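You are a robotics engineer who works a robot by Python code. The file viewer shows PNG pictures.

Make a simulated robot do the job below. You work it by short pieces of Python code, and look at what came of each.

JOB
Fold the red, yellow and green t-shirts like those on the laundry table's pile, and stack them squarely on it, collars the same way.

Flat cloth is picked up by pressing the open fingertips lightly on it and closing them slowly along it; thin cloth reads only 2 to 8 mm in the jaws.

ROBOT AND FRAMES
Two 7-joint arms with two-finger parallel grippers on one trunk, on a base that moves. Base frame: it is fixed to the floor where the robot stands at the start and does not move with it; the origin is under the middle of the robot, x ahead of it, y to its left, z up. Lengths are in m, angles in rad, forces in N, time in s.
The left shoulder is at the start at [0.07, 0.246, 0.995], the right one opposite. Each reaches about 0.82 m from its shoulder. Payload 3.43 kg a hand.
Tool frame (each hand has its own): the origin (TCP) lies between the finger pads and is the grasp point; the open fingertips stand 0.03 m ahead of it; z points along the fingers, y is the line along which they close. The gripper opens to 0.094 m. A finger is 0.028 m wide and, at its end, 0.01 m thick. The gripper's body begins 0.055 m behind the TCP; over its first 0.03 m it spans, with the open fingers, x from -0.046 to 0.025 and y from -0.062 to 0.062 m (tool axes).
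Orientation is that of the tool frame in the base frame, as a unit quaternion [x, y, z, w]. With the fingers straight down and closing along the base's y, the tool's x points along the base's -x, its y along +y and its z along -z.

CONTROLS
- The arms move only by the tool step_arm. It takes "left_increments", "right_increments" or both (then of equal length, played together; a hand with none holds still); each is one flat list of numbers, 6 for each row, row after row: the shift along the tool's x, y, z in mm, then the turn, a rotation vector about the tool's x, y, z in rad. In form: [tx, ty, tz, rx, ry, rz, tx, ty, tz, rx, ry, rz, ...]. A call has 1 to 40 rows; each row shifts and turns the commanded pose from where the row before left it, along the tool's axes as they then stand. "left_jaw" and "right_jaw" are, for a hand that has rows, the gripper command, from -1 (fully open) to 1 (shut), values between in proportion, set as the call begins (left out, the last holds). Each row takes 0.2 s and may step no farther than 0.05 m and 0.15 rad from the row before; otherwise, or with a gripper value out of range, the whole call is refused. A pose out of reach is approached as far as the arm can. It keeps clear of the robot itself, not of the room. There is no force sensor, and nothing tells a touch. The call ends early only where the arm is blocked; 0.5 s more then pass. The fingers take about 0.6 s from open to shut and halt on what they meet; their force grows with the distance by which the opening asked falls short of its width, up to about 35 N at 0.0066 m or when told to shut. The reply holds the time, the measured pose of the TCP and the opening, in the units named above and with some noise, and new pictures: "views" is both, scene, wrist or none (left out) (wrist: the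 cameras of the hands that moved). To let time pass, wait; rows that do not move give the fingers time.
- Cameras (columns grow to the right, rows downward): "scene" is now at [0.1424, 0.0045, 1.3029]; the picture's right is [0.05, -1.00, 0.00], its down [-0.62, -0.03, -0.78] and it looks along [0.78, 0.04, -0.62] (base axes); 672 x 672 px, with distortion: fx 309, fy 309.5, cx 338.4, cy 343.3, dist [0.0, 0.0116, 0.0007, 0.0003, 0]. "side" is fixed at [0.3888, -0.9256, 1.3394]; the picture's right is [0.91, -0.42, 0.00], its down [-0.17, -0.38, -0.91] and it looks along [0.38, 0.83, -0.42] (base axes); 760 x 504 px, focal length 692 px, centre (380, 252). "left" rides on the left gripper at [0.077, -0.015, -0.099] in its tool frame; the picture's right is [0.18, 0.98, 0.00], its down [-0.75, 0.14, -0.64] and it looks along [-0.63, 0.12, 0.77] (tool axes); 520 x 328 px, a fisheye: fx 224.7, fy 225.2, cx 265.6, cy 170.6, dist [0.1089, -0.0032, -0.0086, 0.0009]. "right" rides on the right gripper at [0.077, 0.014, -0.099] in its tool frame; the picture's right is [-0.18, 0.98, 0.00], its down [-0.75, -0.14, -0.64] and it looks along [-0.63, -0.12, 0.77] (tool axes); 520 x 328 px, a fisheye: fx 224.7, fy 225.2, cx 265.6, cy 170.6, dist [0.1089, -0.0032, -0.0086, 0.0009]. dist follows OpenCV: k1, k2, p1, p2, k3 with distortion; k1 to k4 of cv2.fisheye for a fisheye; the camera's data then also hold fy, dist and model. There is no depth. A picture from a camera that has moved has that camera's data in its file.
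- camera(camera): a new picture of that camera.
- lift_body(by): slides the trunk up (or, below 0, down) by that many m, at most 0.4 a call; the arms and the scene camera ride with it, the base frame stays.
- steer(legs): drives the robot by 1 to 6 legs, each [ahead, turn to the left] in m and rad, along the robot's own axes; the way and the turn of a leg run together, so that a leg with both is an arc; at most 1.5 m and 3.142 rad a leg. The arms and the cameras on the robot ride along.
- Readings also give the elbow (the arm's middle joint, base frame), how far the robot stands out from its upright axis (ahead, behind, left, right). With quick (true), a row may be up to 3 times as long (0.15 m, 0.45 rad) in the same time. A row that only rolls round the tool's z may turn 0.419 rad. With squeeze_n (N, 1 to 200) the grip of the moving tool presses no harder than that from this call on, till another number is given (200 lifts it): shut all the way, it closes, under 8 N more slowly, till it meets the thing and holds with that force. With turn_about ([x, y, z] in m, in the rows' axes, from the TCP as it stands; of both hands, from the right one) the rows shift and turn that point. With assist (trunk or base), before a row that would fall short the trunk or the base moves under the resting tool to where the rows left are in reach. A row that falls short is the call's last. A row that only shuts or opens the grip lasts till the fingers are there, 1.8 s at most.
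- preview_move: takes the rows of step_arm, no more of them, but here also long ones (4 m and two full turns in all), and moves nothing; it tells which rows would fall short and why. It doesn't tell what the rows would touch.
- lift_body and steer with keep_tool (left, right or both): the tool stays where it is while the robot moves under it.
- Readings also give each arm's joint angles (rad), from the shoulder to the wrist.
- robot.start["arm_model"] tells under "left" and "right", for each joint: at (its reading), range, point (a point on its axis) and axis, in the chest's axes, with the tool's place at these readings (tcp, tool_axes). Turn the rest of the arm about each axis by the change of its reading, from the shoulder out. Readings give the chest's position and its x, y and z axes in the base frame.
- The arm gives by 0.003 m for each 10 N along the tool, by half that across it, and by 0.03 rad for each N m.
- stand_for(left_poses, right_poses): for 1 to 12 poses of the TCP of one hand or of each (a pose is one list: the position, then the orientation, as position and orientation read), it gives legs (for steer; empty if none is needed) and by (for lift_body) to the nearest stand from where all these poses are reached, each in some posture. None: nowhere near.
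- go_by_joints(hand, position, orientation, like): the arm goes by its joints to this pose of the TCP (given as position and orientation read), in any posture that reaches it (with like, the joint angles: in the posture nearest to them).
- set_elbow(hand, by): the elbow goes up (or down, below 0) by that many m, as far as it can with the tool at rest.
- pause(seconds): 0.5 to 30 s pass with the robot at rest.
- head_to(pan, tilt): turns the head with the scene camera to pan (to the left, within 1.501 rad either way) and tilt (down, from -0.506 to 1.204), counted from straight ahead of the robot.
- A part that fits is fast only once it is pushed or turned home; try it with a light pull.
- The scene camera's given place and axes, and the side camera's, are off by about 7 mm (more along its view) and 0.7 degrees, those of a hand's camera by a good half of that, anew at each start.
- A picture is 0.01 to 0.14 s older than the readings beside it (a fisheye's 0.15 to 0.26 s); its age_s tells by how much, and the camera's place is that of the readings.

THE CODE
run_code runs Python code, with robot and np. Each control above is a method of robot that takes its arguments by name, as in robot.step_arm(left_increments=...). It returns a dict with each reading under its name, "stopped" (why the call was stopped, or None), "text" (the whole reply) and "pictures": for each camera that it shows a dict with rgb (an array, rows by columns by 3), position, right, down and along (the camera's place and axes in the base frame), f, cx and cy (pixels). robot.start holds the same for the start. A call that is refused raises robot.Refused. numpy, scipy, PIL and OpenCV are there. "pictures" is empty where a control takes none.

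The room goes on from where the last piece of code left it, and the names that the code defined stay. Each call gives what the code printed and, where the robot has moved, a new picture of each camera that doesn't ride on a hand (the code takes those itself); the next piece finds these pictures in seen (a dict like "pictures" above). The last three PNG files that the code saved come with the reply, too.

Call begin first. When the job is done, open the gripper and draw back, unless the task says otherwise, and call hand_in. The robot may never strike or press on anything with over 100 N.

Request:
begin()

```text
The code runs in /workdir/runs/start0.
clock: 0.0
left_position: [0.4539, 0.2469, 1.0064]
left_orientation: [0.0, 1.0, 0.0, 0.001]
left_grip_width: 0.0941
left_joint angles: [2.96, 0.466, 0.34, 1.813, -0.04, -1.593, 0.894]
left_elbow: [0.1435, 0.3694, 1.2483]
right_position: [0.3352, -0.1299, 0.9936]
right_orientation: [-0.001, 1.0, 0.0, -0.001]
right_grip_width: 0.0939
right_joint angles: [2.96, 0.611, 0.794, 2.173, -0.094, -1.599, 1.45]
right_elbow: [0.1352, -0.3943, 1.2356]
trunk travel left (down, up): [-0.575, 0.265]
robot x, y, heading: [-0.0001, -0.0023, 0.001]
stands out: [0.514, 0.272, 0.441, 0.472]
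chest position: [0.0017, 0.0003, 0.9951]
chest axes: [[1.0, 0.0, -0.0001], [0.0, 1.0, 0.0], [0.0001, 0.0, 1.0]]
head pan, tilt: [0.049, 0.672]
at 0 s; pictures: scene, side
```

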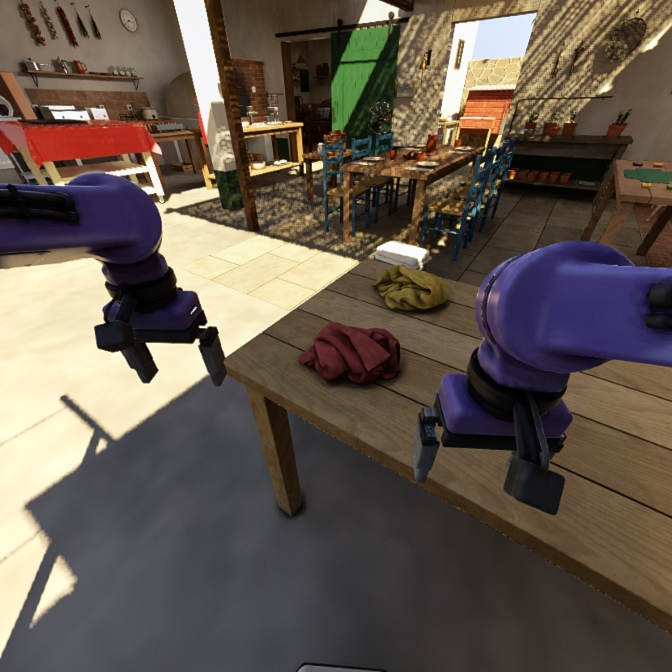

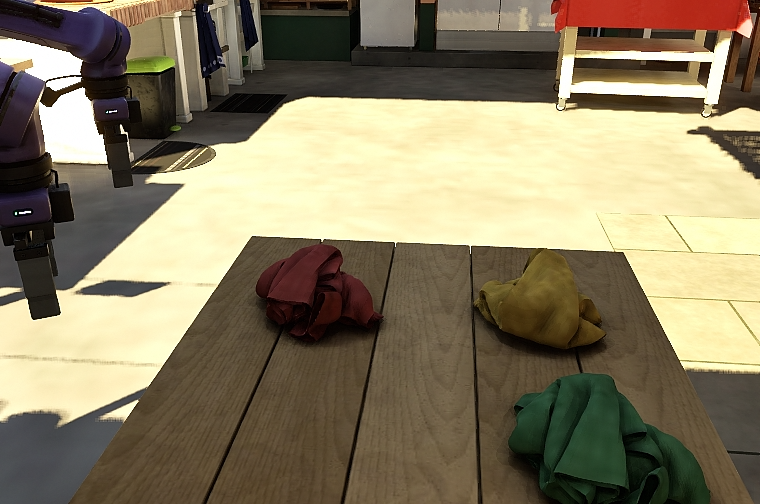

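```python
import json, time
print(robot.start.keys())
for k,v in robot.start.items():
    if k not in('pictures','text'): print(k, v)
for k,v in robot.start['pictures'].items():
    print(k, {a:b for a,b in v.items() if a!='rgb'})
print([m for m in dir(robot) if not m.startswith('_')])
from PIL import Image
im=Image.fromarray(robot.start['pictures']['scene']['rgb']).crop((200,200,540,440)).resize((1360,960),Image.LANCZOS); im.save('a.png')
```

```text
dict_keys(['stopped', 'text', 'clock', 'left_position', 'left_orientation', 'left_grip_width', 'left_joint angles', 'left_elbow', 'right_position', 'right_orientation', 'right_grip_width', 'right_joint angles', 'right_elbow', 'trunk travel left (down, up)', 'robot x, y, heading', 'stands out', 'chest position', 'chest axes', 'head pan, tilt', 'pictures', 'arm_model'])
stopped None
clock 0.0
left_position [0.4539, 0.2469, 1.0064]
left_orientation [0.0, 1.0, 0.0, 0.001]
left_grip_width 0.0941
left_joint angles [2.96, 0.466, 0.34, 1.813, -0.04, -1.593, 0.894]
left_elbow [0.1435, 0.3694, 1.2483]
right_position [0.3352, -0.1299, 0.9936]
right_orientation [-0.001, 1.0, 0.0, -0.001]
right_grip_width 0.0939
right_joint angles [2.96, 0.611, 0.794, 2.173, -0.094, -1.599, 1.45]
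right_elbow [0.1352, -0.3943, 1.2356]
trunk travel left (down, up) [-0.575, 0.265]
robot x, y, heading [-0.0001, -0.0023, 0.001]
stands out [0.514, 0.272, 0.441, 0.472]
chest position [0.0017, 0.0003, 0.9951]
chest axes [[1.0, 0.0, -0.0001], [0.0, 1.0, 0.0], [0.0001, 0.0, 1.0]]
head pan, tilt [0.049, 0.672]
arm_model {'left': {'at': [2.96008, 0.46618, 0.33947, 1.8127, -0.04067, -1.59279, 0.89343], 'range': [[-1.15192, 2.96706], [-0.40143, 2.56563], [-2.56563, 2.56563], [0.03491, 2.51327], [-2.86234, 2.86234], [-2.86234, 2.86234], [-3.00197, 3.00197]], 'point': [[0.0699, 0.177, 0.0001], [0.0699, 0.2463, 0.0001], [0.0839, 0.2853, 0.0764], [0.1449, 0.3676, 0.2538], [0.2513, 0.3359, 0.254], [0.4533, 0.2458, 0.2011], [0.4534, 0.2458, 0.1461]], 'axis': [[0.0, -1.0, 0.0], [-0.9836, 0.0, 0.1804], [-0.1612, -0.4494, -0.8787], [0.2511, 0.8423, -0.4769], [-0.8881, 0.3965, 0.2327], [-0.675, -0.5433, 0.4992], [-0.0013, -0.0003, 1.0]], 'slides': [False, False, False, False, False, False, False], 'tcp': [0.4536, 0.2458, 0.0111], 'tool_axes': [[-1.0, -0.0008, -0.0013], [-0.0008, 1.0, 0.0003], [0.0013, 0.0003, -1.0]]}, 'right': {'at': [2.96008, 0.61139, 0.7943, 2.17311, -0.09425, -1.5989, 1.45072], 'range': [[-1.15192, 2.96706], [-0.40143, 2.56563], [-2.56563, 2.56563], [0.03491, 2.51327], [-2.86234, 2.86234], [-2.86234, 2.86234], [-3.00197, 3.00197]], 'point': [[0.0699, -0.1771, 0.0001], [0.0699, -0.2463, 0.0001], [0.0827, -0.2962, 0.07], [0.1353, -0.3952, 0.2415], [0.2101, -0.3131, 0.2413], [0.3341, -0.1296, 0.1893], [0.3341, -0.1296, 0.1343]], 'axis': [[0.0, -1.0, 0.0], [0.9836, 0.0, -0.1804], [0.1477, -0.574, 0.8054], [-0.6291, 0.5738, 0.5244], [0.5451, 0.8066, -0.2286], [0.8601, -0.1028, -0.4996], [0.0007, 0.0001, -1.0]], 'slides': [False, False, False, False, False, False, False],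 'tcp': [0.3342, -0.1296, -0.0007], 'tool_axes': [[-1.0, -0.001, -0.0007], [-0.001, 1.0, 0.0001], [0.0007, 0.0001, -1.0]]}}
scene {'position': array([0.1424, 0.0045, 1.3029]), 'right': array([ 0.0484, -0.9988,  0.    ]), 'down': array([-0.6224, -0.0302, -0.7821]), 'along': array([ 0.7812,  0.0378, -0.6231]), 'f': 309.0, 'cx': 338.4, 'cy': 343.3, 'fy': 309.5, 'dist': array([0.    , 0.0116, 0.0007, 0.0003, 0.    ]), 'model': 'radial', 'age_s': 0.098}
right {'position': array([ 0.2565, -0.1151,  1.0941]), 'right': array([1.828e-01, 9.832e-01, 5.000e-04]), 'down': array([ 0.7531, -0.1403,  0.6428]), 'along': array([ 0.632 , -0.1172, -0.766 ]), 'f': 224.7, 'cx': 265.6, 'cy': 170.6, 'fy': 225.2, 'dist': array([ 0.1089, -0.0032, -0.0086,  0.0009]), 'model': 'fisheye', 'age_s': 0.193}
left {'position': array([0.3773, 0.231 , 1.1072]), 'right': array([-1.867e-01,  9.825e-01,  8.000e-04]), 'down': array([0.7534, 0.1426, 0.6419]), 'along': array([ 0.6305,  0.1205, -0.7668]), 'f': 224.7, 'cx': 265.6, 'cy': 170.6, 'fy': 225.2, 'dist': array([ 0.1089, -0.0032, -0.0086,  0.0009]), 'model': 'fisheye', 'age_s': 0.231}
side {'position': array([ 0.3888, -0.9256,  1.3394]), 'right': array([ 0.9091, -0.4166,  0.    ]), 'down': array([-0.174 , -0.3797, -0.9086]), 'along': array([ 0.3785,  0.826 , -0.4176]), 'f': 692.4, 'cx': 380.0, 'cy': 252.0, 'age_s': 0.077}
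['Refused', 'start']
at 0 s; pictures: a.png
```

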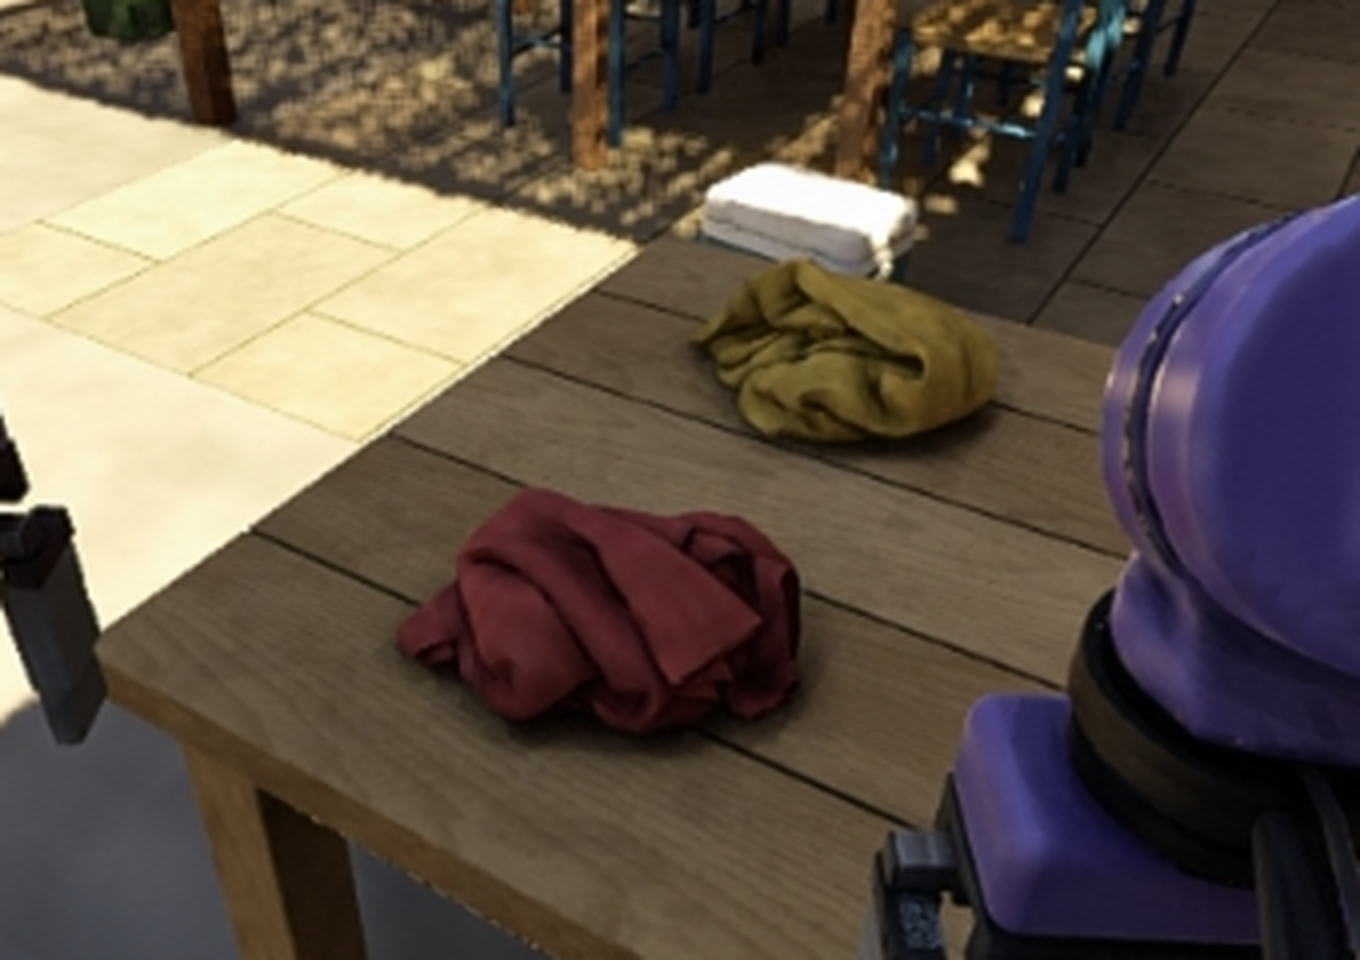

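```python
r=robot.head_to(pan=-0.9,tilt=0.6)
print(r['text'])
Image.fromarray(r['pictures']['scene']['rgb']).save('a.png')
r=robot.head_to(pan=-1.45,tilt=0.6)
Image.fromarray(r['pictures']['scene']['rgb']).save('b.png')
```

```text
clock: 1.6
left_position: [0.4539, 0.2468, 1.0064]
left_orientation: [0.0, 1.0, 0.0, 0.001]
left_grip_width: 0.0941
left_joint angles: [2.96, 0.466, 0.34, 1.813, -0.04, -1.593, 0.894]
left_elbow: [0.1435, 0.3694, 1.2483]
right_position: [0.3352, -0.13, 0.9936]
right_orientation: [-0.001, 1.0, 0.0, -0.001]
right_grip_width: 0.0939
right_joint angles: [2.96, 0.611, 0.794, 2.173, -0.094, -1.599, 1.45]
right_elbow: [0.1352, -0.3943, 1.2356]
trunk travel left (down, up): [-0.575, 0.265]
robot x, y, heading: [-0.0001, -0.0023, 0.001]
stands out: [0.514, 0.272, 0.441, 0.472]
chest position: [0.0017, 0.0003, 0.9951]
chest axes: [[1.0, 0.0, -0.0001], [0.0, 1.0, 0.0], [0.0001, 0.0, 1.0]]
head pan, tilt: [-0.901, 0.602]
at 3 s; pictures: scene, side, a.png, b.png
```

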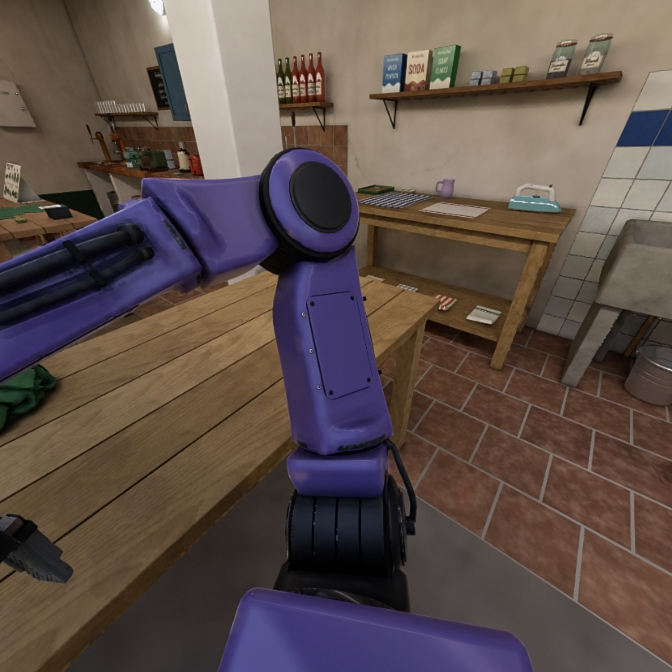

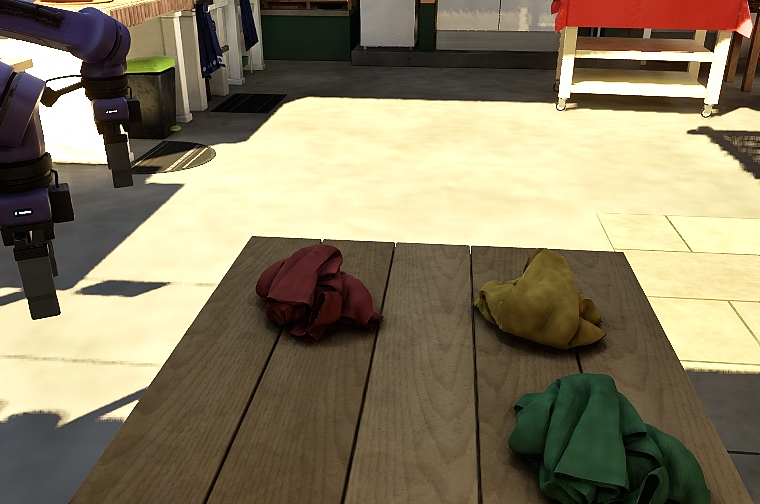

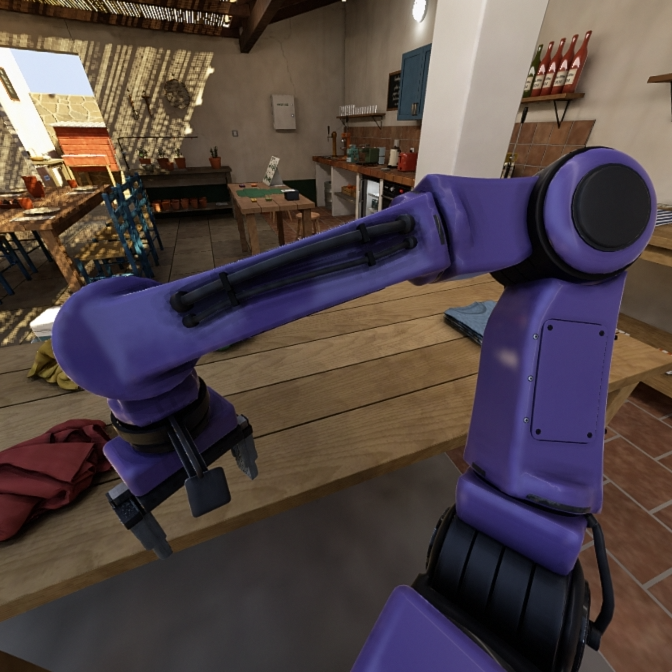

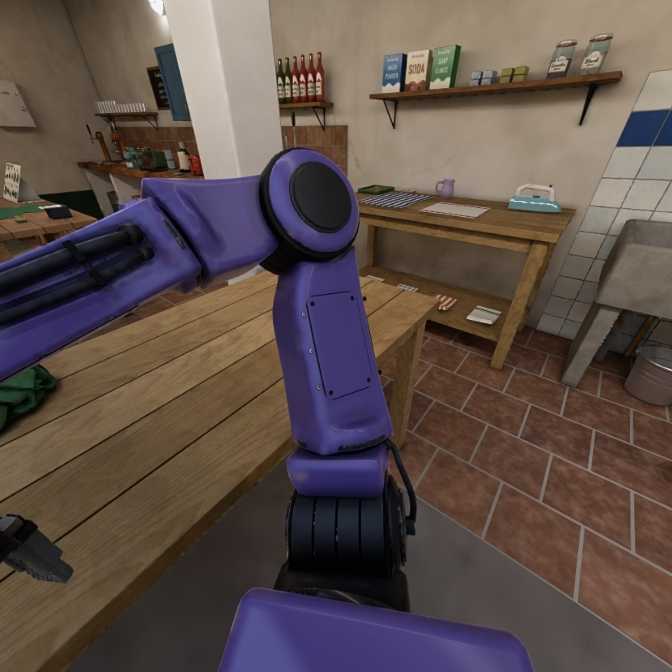

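```python
src = r'''
import numpy as np, cv2
from PIL import Image, ImageDraw
from scipy.spatial.transform import Rotation as Rot, Slerp
def Kof(c): return np.array([[c['f'],0,c['cx']],[0,c.get('fy',c['f']),c['cy']],[0,0,1.0]])
def Rof(c): return np.stack([c['right'],c['down'],c['along']],1)
def rays(c,uv):
    uv=np.asarray(uv,float).reshape(-1,1,2); K=Kof(c)
    m=c.get('model')
    if m=='fisheye':
        x=(uv[:,0,0]-K[0,2])/K[0,0]; y=(uv[:,0,1]-K[1,2])/K[1,1]
        td=np.hypot(x,y); t=td.copy(); k=c['dist']
        for i in range(20):
            f=t*(1+k[0]*t**2+k[1]*t**4+k[2]*t**6+k[3]*t**8)-td
            df=1+3*k[0]*t**2+5*k[1]*t**4+7*k[2]*t**6+9*k[3]*t**8
            t=t-f/df
        s=np.sin(t)/np.maximum(td,1e-9)
        d=np.stack([x*s,y*s,np.cos(t)],1)
    else:
        p=cv2.undistortPoints(uv,K,np.array(c.get('dist',np.zeros(5)),float))[:,0]
        d=np.c_[p,np.ones(len(p))]
    d=d@Rof(c).T
    return d/np.linalg.norm(d,axis=1,keepdims=True)
def proj(c,P):
    P=np.asarray(P,float).reshape(-1,3); q=(P-c['position'])@Rof(c); K=Kof(c)
    if c.get('model')=='fisheye':
        r=np.hypot(q[:,0],q[:,1]); t=np.arctan2(r,q[:,2]); k=c['dist']
        td=t*(1+k[0]*t**2+k[1]*t**4+k[2]*t**6+k[3]*t**8)
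        s=td/np.maximum(r,1e-9)
        return np.stack([K[0,0]*q[:,0]*s+K[0,2],K[1,1]*q[:,1]*s+K[1,2]],1)
    z=np.maximum(q[:,2],1e-3); x=q[:,0]/z; y=q[:,1]/z
    k=np.array(c.get('dist',np.zeros(5)),float); r2=np.minimum(x*x+y*y,25)
    rad=1+k[0]*r2+k[1]*r2**2+k[4]*r2**3
    xd=x*rad+2*k[2]*x*y+k[3]*(r2+2*x*x); yd=y*rad+k[2]*(r2+2*y*y)+2*k[3]*x*y
    return np.stack([K[0,0]*xd+K[0,2],K[1,1]*yd+K[1,2]],1)
def onz(c,uv,z):
    d=rays(c,uv); t=(z-c['position'][2])/d[:,2]
    return c['position']+d*t[:,None]
def tri(*obs):
    A=np.zeros((3,3)); b=np.zeros(3); L=[]
    for c,uv in obs:
        d=rays(c,uv)[0]; M=np.eye(3)-np.outer(d,d); A+=M; b+=M@c['position']; L.append((M,c['position']))
    p=np.linalg.solve(A,b)
    return p,[float(np.linalg.norm(M@(p-o))) for M,o in L]
def crop(c,box,s,name):
    im=Image.fromarray(c['rgb'] if isinstance(c,dict) else c).crop(box); im=im.resize((int(im.width*s),int(im.height*s)),Image.LANCZOS); im.save(name); return im
'''
open('/workdir/cam.py','w').write(src); exec(src)
np.set_printoptions(precision=4,suppress=True,linewidth=160)
S0=robot.start['pictures']
print(tri((S0['scene'],(224,360)),(S0['side'],(251,237))))
print(tri((S0['scene'],(367,259)),(S0['side'],(623,252))))
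print(tri((S0['scene'],(262.5,333)),(S0['side'],(322,240))))
print(tri((S0['scene'],(297,308)),(S0['side'],(395,242))))
print(tri((S0['scene'],(325,289)),(S0['side'],(470,245))))
print(onz(S0['scene'],[(224,360),(367,259),(671,627),(400,463)],0.75))
print(onz(seen['scene'],[(440,298),(40,671)],0.75))
```

```text
(array([0.6786, 0.3034, 0.8075]), [0.005080243146882464, 0.0050802431468825494])
(array([ 1.2865, -0.0518,  0.8071]), [0.004463584649425056, 0.004463584649424734])
(array([0.8011, 0.2415, 0.8015]), [0.0029966114584269736, 0.0029966114584267477])
(array([0.9221, 0.1657, 0.8063]), [0.0038224796300452995, 0.003822479630045308])
(array([1.0436, 0.0918, 0.8066]), [0.00302979317242435, 0.0030297931724243476])
[[ 0.7489  0.3419  0.75  ]
 [ 1.4307 -0.0581  0.75  ]
 [ 0.2622 -0.4261  0.75  ]
 [ 0.4714 -0.0987  0.75  ]]
[[-0.2102 -1.275   0.75  ]
 [ 0.4408 -0.1484  0.75  ]]
at 3 s; pictures: none, as the robot has not moved
```

```python
print(onz(S0['scene'],[(224,360),(367,259),(671,627),(400,463)],0.805))
print(onz(seen['scene'],[(440,298),(40,671)],0.805))
t0=time.time()
r=robot.lift_body(by=0.26); print(r['text'], time.time()-t0)
r=robot.steer(legs=[[0,-0.53]]); print(r['text'], time.time()-t0)
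r=robot.head_to(pan=0,tilt=0.85)
```

```text
[[ 0.6886  0.3084  0.805 ]
 [ 1.3025 -0.0519  0.805 ]
 [ 0.2503 -0.3833  0.805 ]
 [ 0.4386 -0.0884  0.805 ]]
[[-0.1835 -1.1589  0.805 ]
 [ 0.4035 -0.1431  0.805 ]]
clock: 6.8
left_position: [0.4542, 0.2452, 1.2657]
left_orientation: [0.0, 1.0, 0.0, 0.0]
left_grip_width: 0.0941
left_joint angles: [2.962, 0.466, 0.34, 1.81, -0.037, -1.599, 0.895]
left_elbow: [0.1457, 0.3667, 1.5045]
right_position: [0.3348, -0.1299, 1.254]
right_orientation: [-0.001, 1.0, 0.0, -0.001]
right_grip_width: 0.0939
right_joint angles: [2.962, 0.609, 0.794, 2.169, -0.089, -1.604, 1.45]
right_elbow: [0.1368, -0.395, 1.4933]
trunk travel left (down, up): [-0.835, 0.005]
robot x, y, heading: [-0.0001, -0.0023, 0.001]
stands out: [0.514, 0.272, 0.441, 0.471]
chest position: [0.0005, 0.0001, 1.2526]
chest axes: [[1.0, 0.0, -0.0002], [0.0, 1.0, 0.0], [0.0002, 0.0, 1.0]]
head pan, tilt: [-1.45, 0.602] 3.7251698970794678
clock: 8.9
left_position: [0.5155, -0.0189, 1.2647]
left_orientation: [0.264, 0.964, 0.0, 0.0]
left_grip_width: 0.0941
left_joint angles: [2.964, 0.466, 0.339, 1.81, -0.035, -1.599, 0.894]
left_elbow: [0.314, 0.2418, 1.5076]
right_position: [0.2212, -0.2822, 1.2547]
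right_orientation: [0.264, 0.965, 0.0, -0.001]
right_grip_width: 0.0939
right_joint angles: [2.965, 0.609, 0.794, 2.169, -0.087, -1.604, 1.449]
right_elbow: [-0.0872, -0.4086, 1.4967]
trunk travel left (down, up): [-0.833, 0.007]
robot x, y, heading: [-0.0005, 0.0017, -0.539]
stands out: [0.514, 0.272, 0.442, 0.47]
chest position: [0.0002, 0.0004, 1.2517]
chest axes: [[0.86, -0.5103, -0.0001], [0.5103, 0.86, -0.0007], [0.0005, 0.0005, 1.0]]
head pan, tilt: [-1.45, 0.602] 8.269051551818848
at 11 s; pictures: scene, side
```

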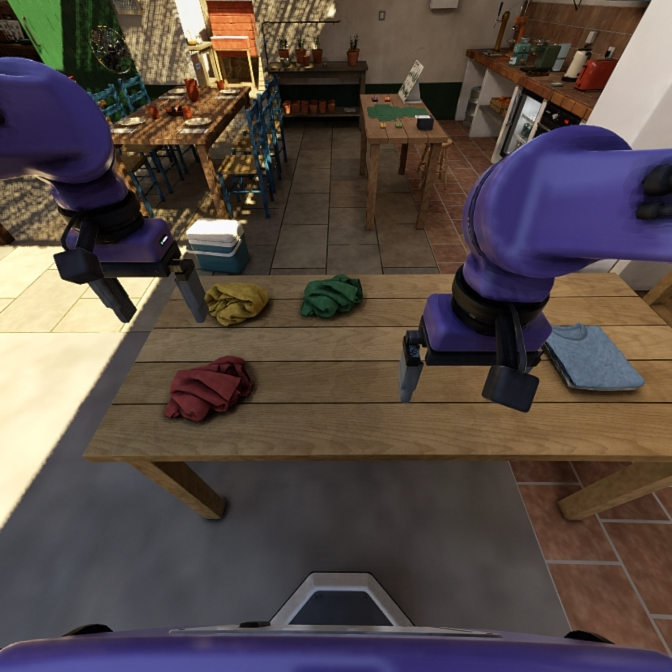

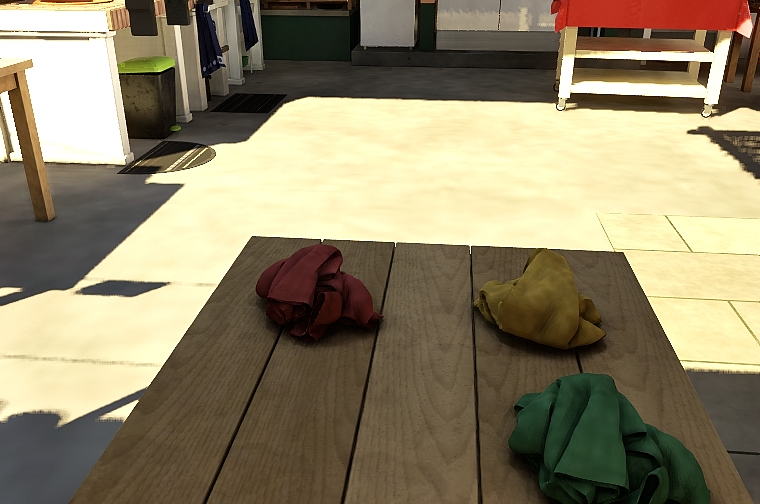

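```python
c=seen['scene']
print({a:b for a,b in c.items() if a!='rgb'})
P=onz(c,[(85,456),(671,456),(175,275),(610,273.5)],0.805); print(P)
print(np.arctan2(*(P[1]-P[0])[[1,0]])+np.pi/2, np.arctan2(*(P[3]-P[2])[[1,0]])+np.pi/2, np.arctan2(*(P[2]-P[0])[[1,0]]))
crop(c,(500,280,672,420),6,'a.png')
crop(c,(140,260,400,440),4.5,'b.png')
```

```text
{'position': array([ 0.1152, -0.0683,  1.5451]), 'right': array([-0.5105, -0.8599,  0.    ]), 'down': array([-0.645 ,  0.3829, -0.6614]), 'along': array([ 0.5687, -0.3376, -0.7501]), 'f': 309.0, 'cx': 338.4, 'cy': 343.3, 'fy': 309.5, 'dist': array([0.    , 0.0116, 0.0007, 0.0003, 0.    ]), 'model': 'radial', 'age_s': 0.103}
[[ 0.6778  0.3066  0.805 ]
 [-0.0351 -0.9009  0.805 ]
 [ 1.317  -0.0286  0.805 ]
 [ 0.4452 -1.5113  0.805 ]]
-0.5333425588436773 -0.5315342270493648 -0.48294519854955287
at 11 s; pictures: a.png, b.png
```

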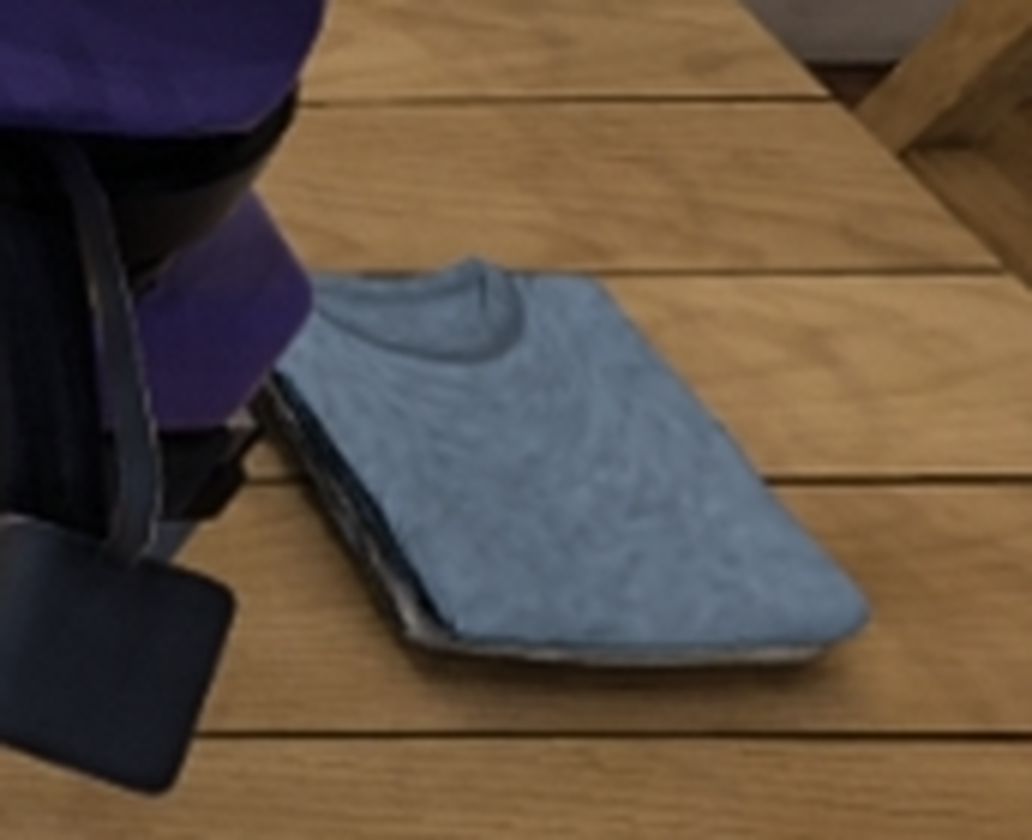

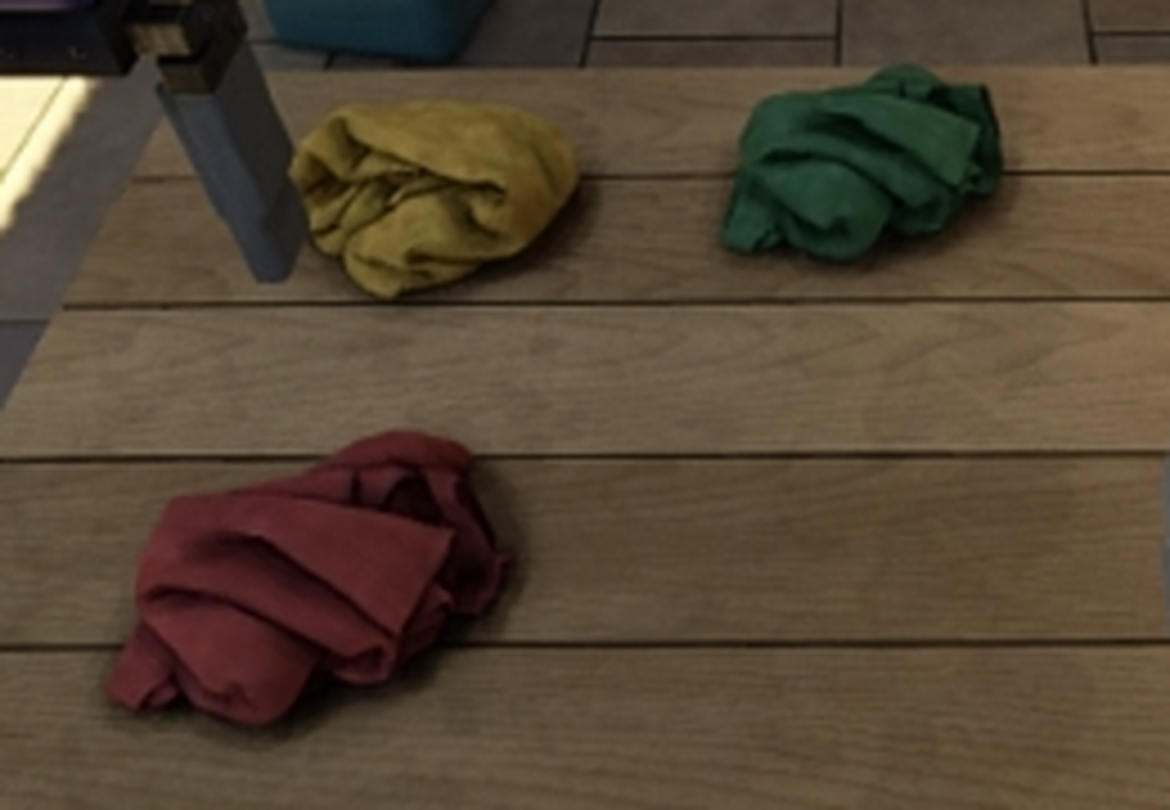

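```python
src = r'''
import time
from scipy.optimize import least_squares
TH=-0.532; TO=np.array([0.678,0.307,0.0]); RT=Rot.from_euler('z',TH).as_matrix()
ZT=0.805
def w2t(p): return (np.asarray(p,float)-TO)@RT
def t2w(p): return np.asarray(p,float)@RT.T+TO
ST={}
def upd(r):
    for k,v in r.items():
        if k not in('pictures','text'): ST[k]=v
    if r.get('stopped'): print('STOPPED:',r['stopped'])
    return r
def pose(h):
    return w2t(ST[h+'_position']), RT.T@Rot.from_quat(ST[h+'_orientation']).as_matrix()
def base():
    x,y,a=ST['robot x, y, heading']; p=w2t([x,y,0]); return np.array([p[0],p[1],a-TH])
def tc(c):
    c=dict(c); c['position']=w2t(c['position'])
    for k in('right','down','along'): c[k]=np.asarray(c[k])@RT
    return c
def cam(n):
    r=robot.camera(camera=n); upd(r); return tc(r['pictures'][n])
def nrm(v): v=np.asarray(v,float); return v/np.linalg.norm(v)
def Rzy(z,y):
    z=nrm(z); y=np.asarray(y,float); y=nrm(y-z*(y@z)); return np.stack([np.cross(y,z),y,z],1)
def Rzx(z,x):
    z=nrm(z); x=np.asarray(x,float); x=nrm(x-z*(x@z)); return np.stack([x,np.cross(z,x),z],1)
R0=np.diag([-1.,1,-1])
def ori(yaw=0,pitch=0,roll=0):
    "deg. yaw about vertical; pitch>0: fingers lean to the yawed forward; roll>0: fingers lean to the yawed left"
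    return Rot.from_euler('ZYX',[yaw,-pitch,roll],degrees=True).as_matrix()@R0
def lean(yaw,az,tilt):
    "tool yawed, then fingers leaned by tilt deg towards the table azimuth az"
    a=np.radians(az); ax=np.array([np.sin(a),-np.cos(a),0])
    return Rot.from_rotvec(ax*np.radians(tilt)).as_matrix()@ori(yaw)
AM=robot.start['arm_model']
def fk(h,q,full=False):
    m=AM[h]; R=np.eye(3); t=np.zeros(3); pts=[]; axs=[]
    for i in range(7):
        p=np.array(m['point'][i]); a=nrm(m['axis'][i])
        pts.append(R@p+t); axs.append(R@a)
        th=q[i]-m['at'][i]; Kx=np.array([[0,-a[2],a[1]],[a[2],0,-a[0]],[-a[1],a[0],0]])
        Ri=np.eye(3)+np.sin(th)*Kx+(1-np.cos(th))*Kx@Kx
        t=R@(p-Ri@p)+t; R=R@Ri
    P=R@np.array(m['tcp'])+t; Rt=R@np.array(m['tool_axes']).T
    return (P,Rt,np.array(pts),np.array(axs)) if full else (P,Rt)
def chest():
    return w2t(ST['chest position']), RT.T@np.array(ST['chest axes']).T
def ik(h,p,R,q0,ch=None,it=150,margin=0.03):
    cp,cR=ch if ch is not None else chest()
    p=cR.T@(np.asarray(p)-cp); R=cR.T@R; q=np.array(q0,float); rg=np.array(AM[h]['range'])
    for i in range(it):
        P,Rt,pts,axs=fk(h,q,True)
        e=np.r_[p-P,0.3*Rot.from_matrix(R@Rt.T).as_rotvec()]
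        if np.linalg.norm(e)<3e-4: break
        J=np.r_[np.cross(axs,P-pts).T,0.3*axs.T]
        for k in range(3):
            dq=J.T@np.linalg.solve(J@J.T+4e-4*np.eye(6),e)
            bl=((q<=rg[:,0]+margin+1e-6)&(dq<0))|((q>=rg[:,1]-margin-1e-6)&(dq>0))
            if not bl.any(): break
            J[:,bl]=0
        s=np.abs(dq).max(); dq*=min(1,0.3/max(s,1e-9))
        q=np.clip(q+dq,rg[:,0]+margin,rg[:,1]-margin)
    return q,np.linalg.norm(e),cR@pts[3]+cp
def ikall(h,p,R,n=30,ch=None):
    rg=np.array(AM[h]['range']); out=[]; rs=np.random.RandomState(0)
    for i in range(n):
        q,e,el=ik(h,p,R,rs.uniform(rg[:,0],rg[:,1]),ch,it=80)
        if e<1e-3: out.append((q,el,np.minimum(q-rg[:,0],rg[:,1]-q).min()))
    return out
def status():
    for h in('left','right'):
        p,R=pose(h); print(h[0].upper(),p.round(4),'z',R[:,2].round(2),'y',R[:,1].round(2),'grip',ST[h+'_grip_width'],'q',np.round(ST[h+'_joint angles'],2),'elb',w2t(ST[h+'_elbow']).round(2))
    print('base',base().round(4),'chest z',ST['chest position'][2],'t',ST['clock'])
def incs(p,R,poses):
    out=[]
    for p2,R2 in poses:
        out+=list(R.T@(p2-p)*1000)+list(Rot.from_matrix(R.T@R2).as_rotvec()); p,R=p2,R2
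    return [float(x) for x in out]
def interp(a,b,s):
    return a[0]+(b[0]-a[0])*s, a[1]@Rot.from_rotvec(Rot.from_matrix(a[1].T@b[1]).as_rotvec()*s).as_matrix()
def ang(A,B): return np.linalg.norm(Rot.from_matrix(A.T@B).as_rotvec())
def fill(w,cur):
    if w is None: return cur
    if isinstance(w,tuple) and len(w)==2:
        return (cur[0] if w[0] is None else np.asarray(w[0],float)), (cur[1] if w[1] is None else w[1])
    return np.asarray(w,float),cur[1]
def plan(L,R,v,w):
    n=max(len(L or []),len(R or [])); cur={'left':pose('left'),'right':pose('right')}; W={'left':L,'right':R}
    rows={h:[] for h in cur if W[h]}
    for i in range(n):
        nx={h:fill(W[h][i] if i<len(W[h]) else None,cur[h]) for h in rows}
        vi=v[i] if isinstance(v,(list,tuple)) else v
        k=max([1]+[int(np.ceil(max(np.linalg.norm(nx[h][0]-cur[h][0])/(vi*0.2),ang(nx[h][1],cur[h][1])/(w*0.2))-1e-6)) for h in rows])
        for h in rows:
            rows[h]+=[interp(cur[h],nx[h],(j+1)/k) for j in range(k)]; cur[h]=nx[h]
    return rows
def play(rows,lj=None,rj=None,**kw):
    inc={h:incs(*pose(h),rows[h]) for h in rows}; n=len(next(iter(rows.values()))); r=None
    for i in range(0,n,40):
        a={h+'_increments':inc[h][6*i:6*(i+40)] for h in inc}
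        if lj is not None and 'left' in rows: a['left_jaw']=float(lj)
        if rj is not None and 'right' in rows: a['right_jaw']=float(rj)
        r=upd(robot.step_arm(**a,**kw))
        if r.get('stopped'): break
    for h in rows:
        e=rows[h][-1][0]-pose(h)[0]; ea=ang(rows[h][-1][1],pose(h)[1])
        if np.linalg.norm(e)>0.006 or ea>0.04: print('  off',h,e.round(4),round(ea,3))
    return r
def path(L=None,R=None,v=0.2,w=0.7,lj=None,rj=None,**kw):
    return play(plan(L,R,v,w),lj,rj,**kw)
def go(L=None,R=None,**kw):
    return path([L] if L is not None else None,[R] if R is not None else None,**kw)
def go1(h,w,j=None,**kw):
    w=w if isinstance(w,list) and not np.isscalar(w[0]) else [w]
    return path(L=w,lj=j,**kw) if h=='left' else path(R=w,rj=j,**kw)
def prev(L=None,R=None,v=0.24,w=0.7):
    rows=plan(L,R,v,w); a={h+'_increments':incs(*pose(h),rows[h])[:240] for h in rows}
    r=robot.preview_move(**a); return r
def jawv(w): return float(np.clip(1-2*w/0.094,-1,1))
def jaw(l=None,r=None,n=1,**kw):
    a={}
    if l is not None: a.update(left_increments=[0.]*6*n,left_jaw=float(l))
    if r is not None: a.update(right_increments=[0.]*6*n,right_jaw=float(r))
    return upd(robot.step_arm(**a,**kw))
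def gbj(h,p,R,like=None):
    a=dict(hand=h,position=[float(x) for x in t2w(p)],orientation=[float(x) for x in Rot.from_matrix(RT@R).as_quat()])
    if like is not None: a['like']=[float(x) for x in like]
    return upd(robot.go_by_joints(**a))
def head(pan,tilt):
    r=upd(robot.head_to(pan=float(pan),tilt=float(tilt))); return tc(r['pictures']['scene'])
def ortho(c,x0,x1,y0,y1,z=None,ppm=1200,name=None,grid=0.05,gain=1.0):
    "top view: X up the picture, Y to the left"
    z=ZT if z is None else z
    H=int((x1-x0)*ppm); Wd=int((y1-y0)*ppm)
    X=x1-(np.arange(H)+.5)/ppm; Y=y1-(np.arange(Wd)+.5)/ppm
    G=np.stack(np.broadcast_arrays(X[:,None],Y[None,:],np.float64(z)),-1).reshape(-1,3)
    uv=proj(c,G).astype(np.float32).reshape(H,Wd,2)
    im=cv2.remap(c['rgb'],uv[...,0],uv[...,1],cv2.INTER_CUBIC)
    if gain!=1: im=np.clip(im*float(gain),0,255).astype(np.uint8)
    raw=im; im=Image.fromarray(im); d=ImageDraw.Draw(im)
    if grid:
        xs=np.arange(np.ceil(x0/grid-1e-6),x1/grid+1e-6)*grid; ys=np.arange(np.ceil(y0/grid-1e-6),y1/grid+1e-6)*grid
        for x in xs:
            d.text((2,(x1-x)*ppm-5),'%.2f'%x,fill=(255,255,255))
            for y in ys:
                u=(y1-y)*ppm; v=(x1-x)*ppm; d.line([u-2,v,u+2,v],fill=(255,255,255)); d.line([u,v-2,u,v+2],fill=(255,255,255))
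        for y in ys: d.text(((y1-y)*ppm-14,2),'%.2f'%y,fill=(255,255,255))
    if name: im.save(name)
    return raw
'''
open('/workdir/lib.py','w').write(src); exec(src)
c=cam('scene'); status()
for h in('left','right'):
    P,R=fk(h,ST[h+'_joint angles']); cp,cR=chest(); print(cR@P+cp, pose(h)[0])
ortho(c,-0.1,0.8,-1.8,0.1,ppm=700,name='a.png',grid=0.1)
b=base()
for q,el,m in sorted(ikall('left',[b[0]+0.45,b[1]+0.25,1.0],ori(0,10),40),key=lambda t:t[1][2]): print(q.round(2),(el-[b[0],b[1],0]).round(2),round(m,2))
```

```text
Traceback (most recent call last):
  File "code6", line 155, in <module>
    c=cam('scene'); status()
                    ~~~~~~^^
KeyError: 'left_position'
at 11 s; pictures: none, as the robot has not moved
```

```python
upd(r); status()
for h in('left','right'):
    P,R=fk(h,ST[h+'_joint angles']); cp,cR=chest(); print(cR@P+cp, pose(h)[0])
ortho(c,-0.1,0.8,-1.8,0.1,ppm=700,name='a.png',grid=0.1)
b=base()
for q,el,m in sorted(ikall('left',[b[0]+0.45,b[1]+0.25,1.0],ori(0,10),40),key=lambda t:t[1][2]): print(q.round(2),(el-[b[0],b[1],0]).round(2),round(m,2))
```

```text
L [ 0.025  -0.3639  1.265 ] z [ 0.  0. -1.] y [0. 1. 0.] grip 0.0941 q [ 2.96  0.46  0.34  1.81 -0.04 -1.6   0.89] elb [-0.28 -0.24  1.51]
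R [-0.0947 -0.7382  1.2539] z [-0. -0. -1.] y [ 0.  1. -0.] grip 0.0939 q [ 2.96  0.61  0.79  2.17 -0.09 -1.61  1.45] elb [-0.3 -1.   1.5]
base [-0.4299 -0.6073 -0.007 ] chest z 1.2518 t 10.8
[ 0.0258 -0.3636  1.2652] [ 0.025  -0.3639  1.265 ]
[-0.0942 -0.7384  1.2535] [-0.0947 -0.7382  1.2539]
[ 0.52  0.98  2.54  2.15 -1.4  -2.13  1.55] [0.18 0.48 1.11] 0.03
[ 0.53  0.99  2.52  2.15 -1.4  -2.11  1.55] [0.18 0.48 1.11] 0.05
[ 0.55  1.01  2.49  2.15 -1.4  -2.09  1.55] [0.18 0.48 1.12] 0.08
[ 0.77  1.12  2.24  2.15  0.5   1.92 -2.86] [0.19 0.5  1.16] 0.14
[ 0.94  1.16  2.06  2.15  0.6   1.82 -2.79] [0.19 0.5  1.18] 0.22
[ 1.54  1.2   1.41  2.15 -1.37 -1.57  1.46] [0.21 0.5  1.24] 0.36
[ 1.56  1.2   1.38  2.15  0.85  1.56 -2.6 ] [0.21 0.5  1.24] 0.36
[ 1.84  1.16  1.08  2.15 -1.36 -1.44  1.43] [0.21 0.5  1.28] 0.36
[-1.12  2.03 -2.26  2.15 -1.34 -1.34  1.41] [0.22 0.49 1.3 ] 0.03
[ 2.07  1.09  0.82  2.15  1.07  1.3  -2.47] [0.22 0.49 1.31] 0.36
[ 2.14  1.06  0.74  2.15 -1.33 -1.25  1.39] [0.22 0.49 1.32] 0.36
[-0.99  2.09 -2.41  2.15  1.12  1.25 -2.44] [0.22 0.49 1.32] 0.15
[-0.94  2.13 -2.48  2.15 -1.32 -1.2   1.38] [0.22 0.48 1.33] 0.09
[-0.89  2.16 -2.54  2.15  1.21  1.15 -2.4 ] [0.22 0.48 1.34] 0.03
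[ 2.45  0.72  0.34  2.15  1.49  0.85 -2.32] [0.24 0.43 1.41] 0.36
[ 2.48  0.65  0.29  2.15  1.57  0.77 -2.32] [0.24 0.41 1.42] 0.36
[ 2.52  0.54  0.22  2.15 -1.1  -0.65  1.14] [0.24 0.39 1.44] 0.36
[ 2.54 -0.37 -0.18  2.15 -2.19  0.51  2.11] [0.25 0.14 1.46] 0.03
[ 2.54 -0.37 -0.18  2.15  1.21 -0.51 -0.77] [0.25 0.14 1.46] 0.03
at 11 s; pictures: a.png
```

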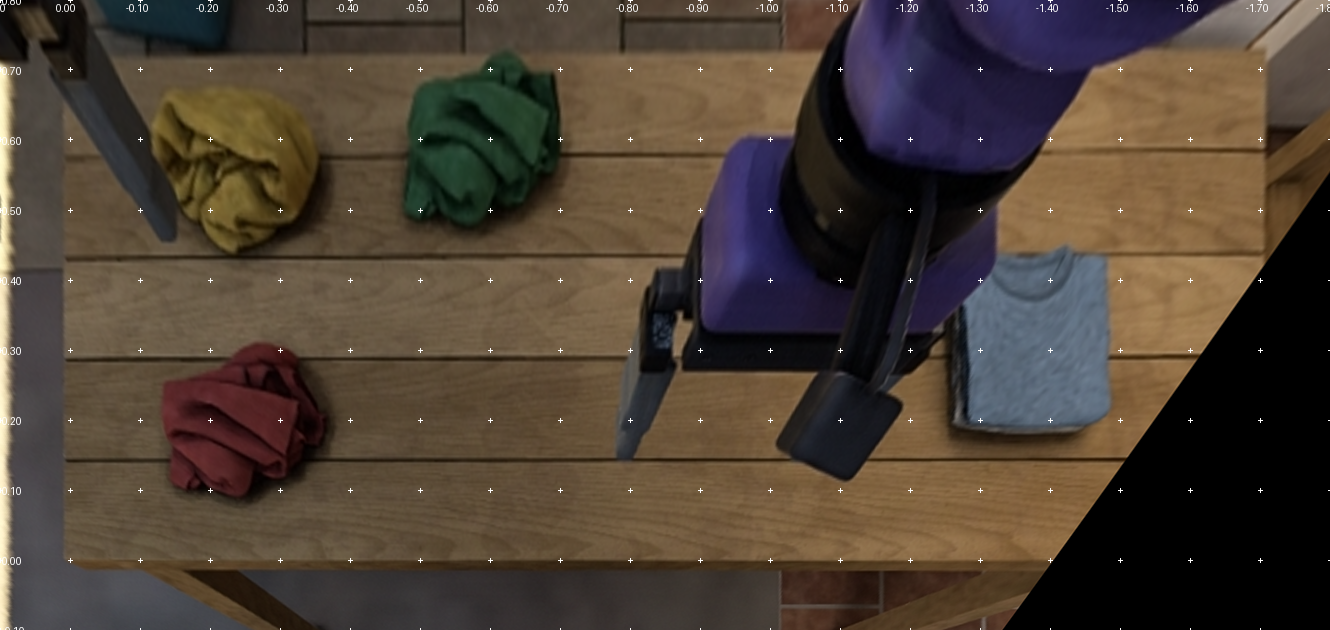

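```python
b=base(); t0=time.time()
go(L=([b[0]+0.38,b[1]+0.33,1.08],ori(0,0)),R=([b[0]+0.38,b[1]-0.33,1.08],ori(0,0)))
status(); print(time.time()-t0)
for h in('left','right'):
    r=upd(robot.set_elbow(hand=h,by=-0.15))
status(); print(time.time()-t0)
```

```text
L [-0.0493 -0.279   1.0809] z [ 0.  0. -1.] y [0. 1. 0.] grip 0.0941 q [ 2.97  1.38  0.17  2.27 -0.89 -1.74  1.26] elb [-0.32 -0.08  1.31]
R [-0.0501 -0.9372  1.0815] z [-0.  0. -1.] y [0. 1. 0.] grip 0.0939 q [ 2.57  1.48  0.6   2.27 -0.89 -1.88  1.34] elb [-0.32 -1.14  1.27]
base [-0.4299 -0.6073 -0.007 ] chest z 1.2543 t 13.0
3.372650146484375
L [-0.0493 -0.2788  1.0806] z [ 0.  0. -1.] y [0. 1. 0.] grip 0.0941 q [ 2.31  1.52  0.95  2.26 -0.81 -2.    1.4 ] elb [-0.32 -0.08  1.24]
R [-0.05   -0.9372  1.0817] z [-0. -0. -1.] y [ 0.  1. -0.] grip 0.0939 q [ 1.35  1.51  1.92  2.26 -0.8  -2.07  1.45] elb [-0.31 -1.14  1.23]
base [-0.4299 -0.6073 -0.007 ] chest z 1.2318 t 19.1
10.543501853942871
at 19 s; pictures: scene, side
```

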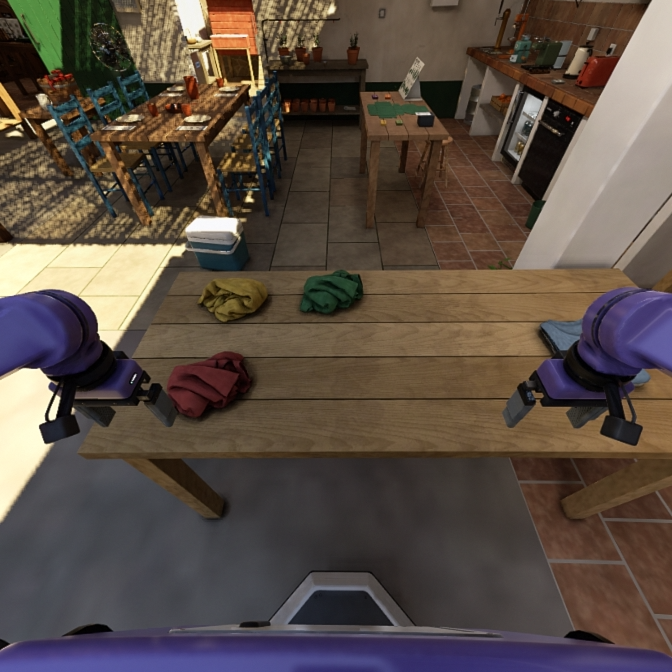

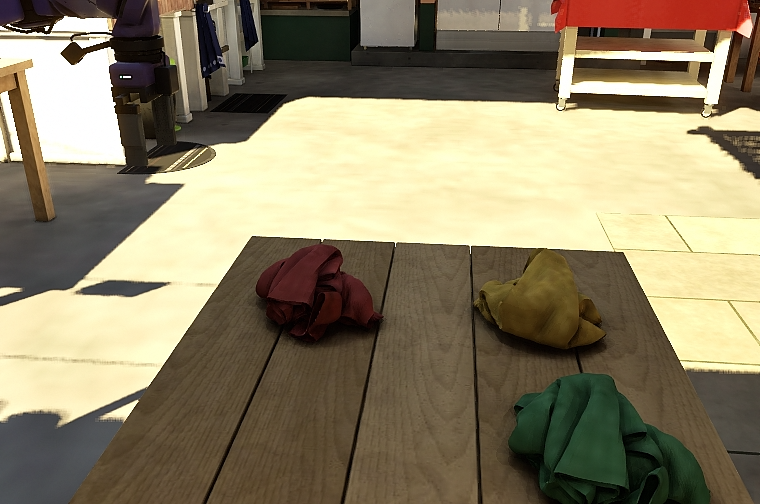

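```python
go(L=([b[0]+0.50,b[1]+0.33,1.05],ori(-130,0)),w=0.7)
status()
c=cam('left'); crop(c,(0,0,520,328),2.2,'a.png')
cs=cam('scene')
print(onz(cs,[(312,571),(372,571),(270,622),(412,622)],0.25)-[b[0],b[1],0])
```

```text
L [ 0.07   -0.2754  1.048 ] z [-0.01 -0.   -1.  ] y [ 0.77 -0.64 -0.  ] grip 0.0941 q [ 1.99  1.14  1.09  1.79 -0.89 -1.73 -1.13] elb [-0.22 -0.11  1.28]
R [-0.0499 -0.9371  1.0818] z [-0. -0. -1.] y [ 0.  1. -0.] grip 0.0939 q [ 1.32  1.51  1.94  2.26 -0.8  -2.07  1.45] elb [-0.31 -1.14  1.23]
base [-0.4299 -0.6073 -0.007 ] chest z 1.2339 t 23.0
[[ 0.2516  0.0861  0.25  ]
 [ 0.2509 -0.1138  0.25  ]
 [ 0.1289  0.2076  0.25  ]
 [ 0.1276 -0.2261  0.25  ]]
at 23 s; pictures: scene, side, a.png
```

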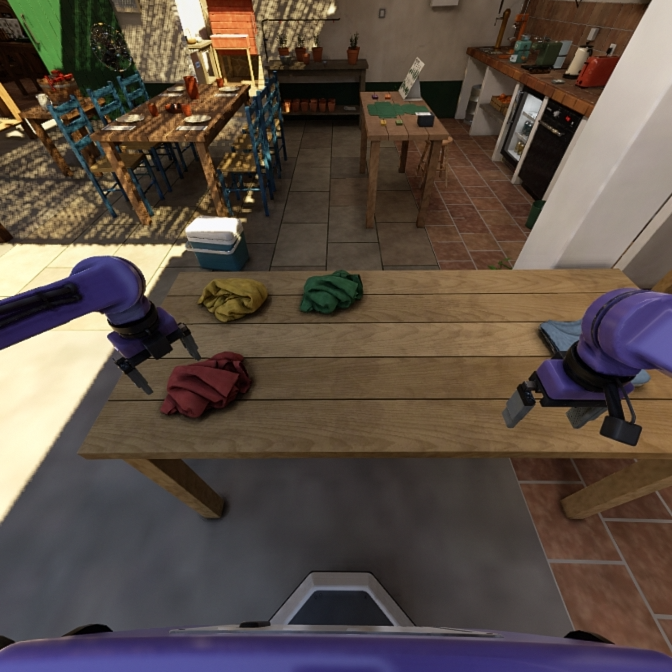

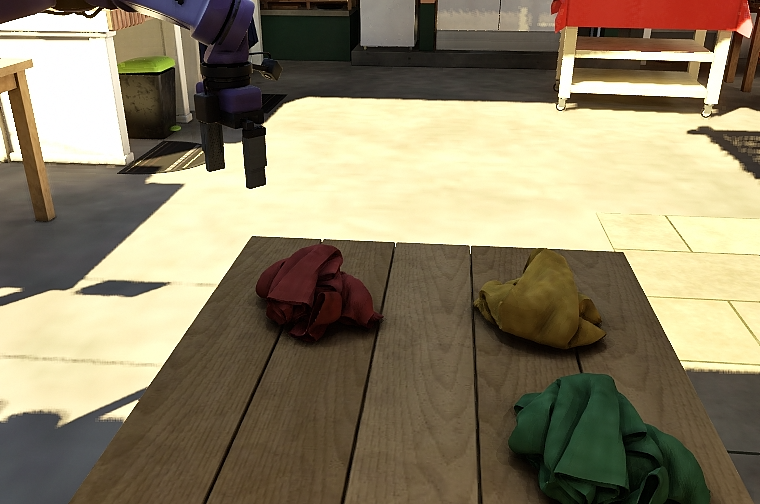

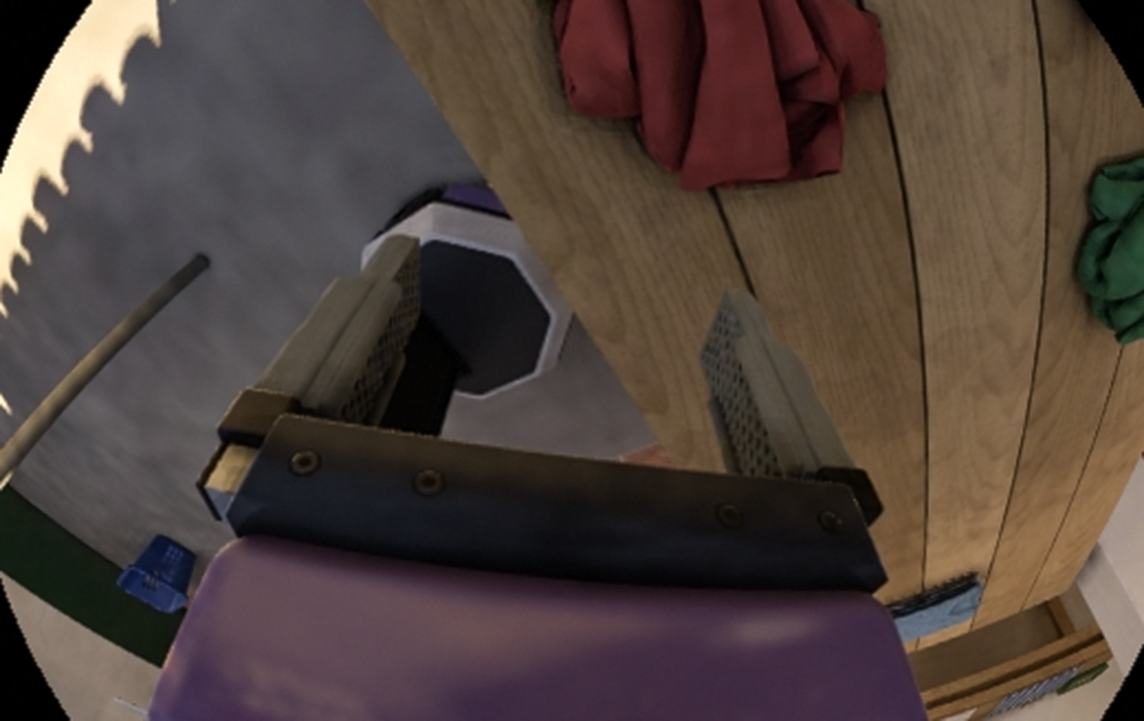

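```python
print('pole',onz(c,[(203/2.2,262/2.2)],0))
go(L=([b[0]+0.33,b[1]+0.36,1.0],ori(-110,50)),w=0.7)
status()
c=cam('left'); im=crop(c,(0,0,520,328),2.2,'a.png')
d=ImageDraw.Draw(im)
for x in (0,0.1,0.2,0.3):
    uv=proj(c,[[b[0]+x,b[1],z] for z in np.arange(0.3,1.3,0.05)])*2.2
    for u,v in uv: d.ellipse([u-2,v-2,u+2,v+2],fill=(255,255,0))
    u,v=proj(c,[b[0]+x,b[1],0.8])[0]*2.2; d.text((u+3,v),'%.1f'%x,fill=(255,0,0))
im.save('a.png')
```

```text
pole [[-1.1329 -0.1306  0.    ]]
L [-0.1012 -0.2476  1.0021] z [-0.26 -0.72 -0.65] y [ 0.94 -0.34  0.  ] grip 0.0941 q [ 1.9   1.72  0.94  1.9  -0.3  -1.81 -1.3 ] elb [-0.37 -0.07  1.22]
R [-0.0498 -0.9372  1.0818] z [-0. -0. -1.] y [ 0.  1. -0.] grip 0.0939 q [ 1.3   1.51  1.94  2.26 -0.84 -2.04  1.43] elb [-0.31 -1.14  1.24]
base [-0.4299 -0.6073 -0.007 ] chest z 1.2422 t 25.0
at 25 s; pictures: scene, side, a.png
```

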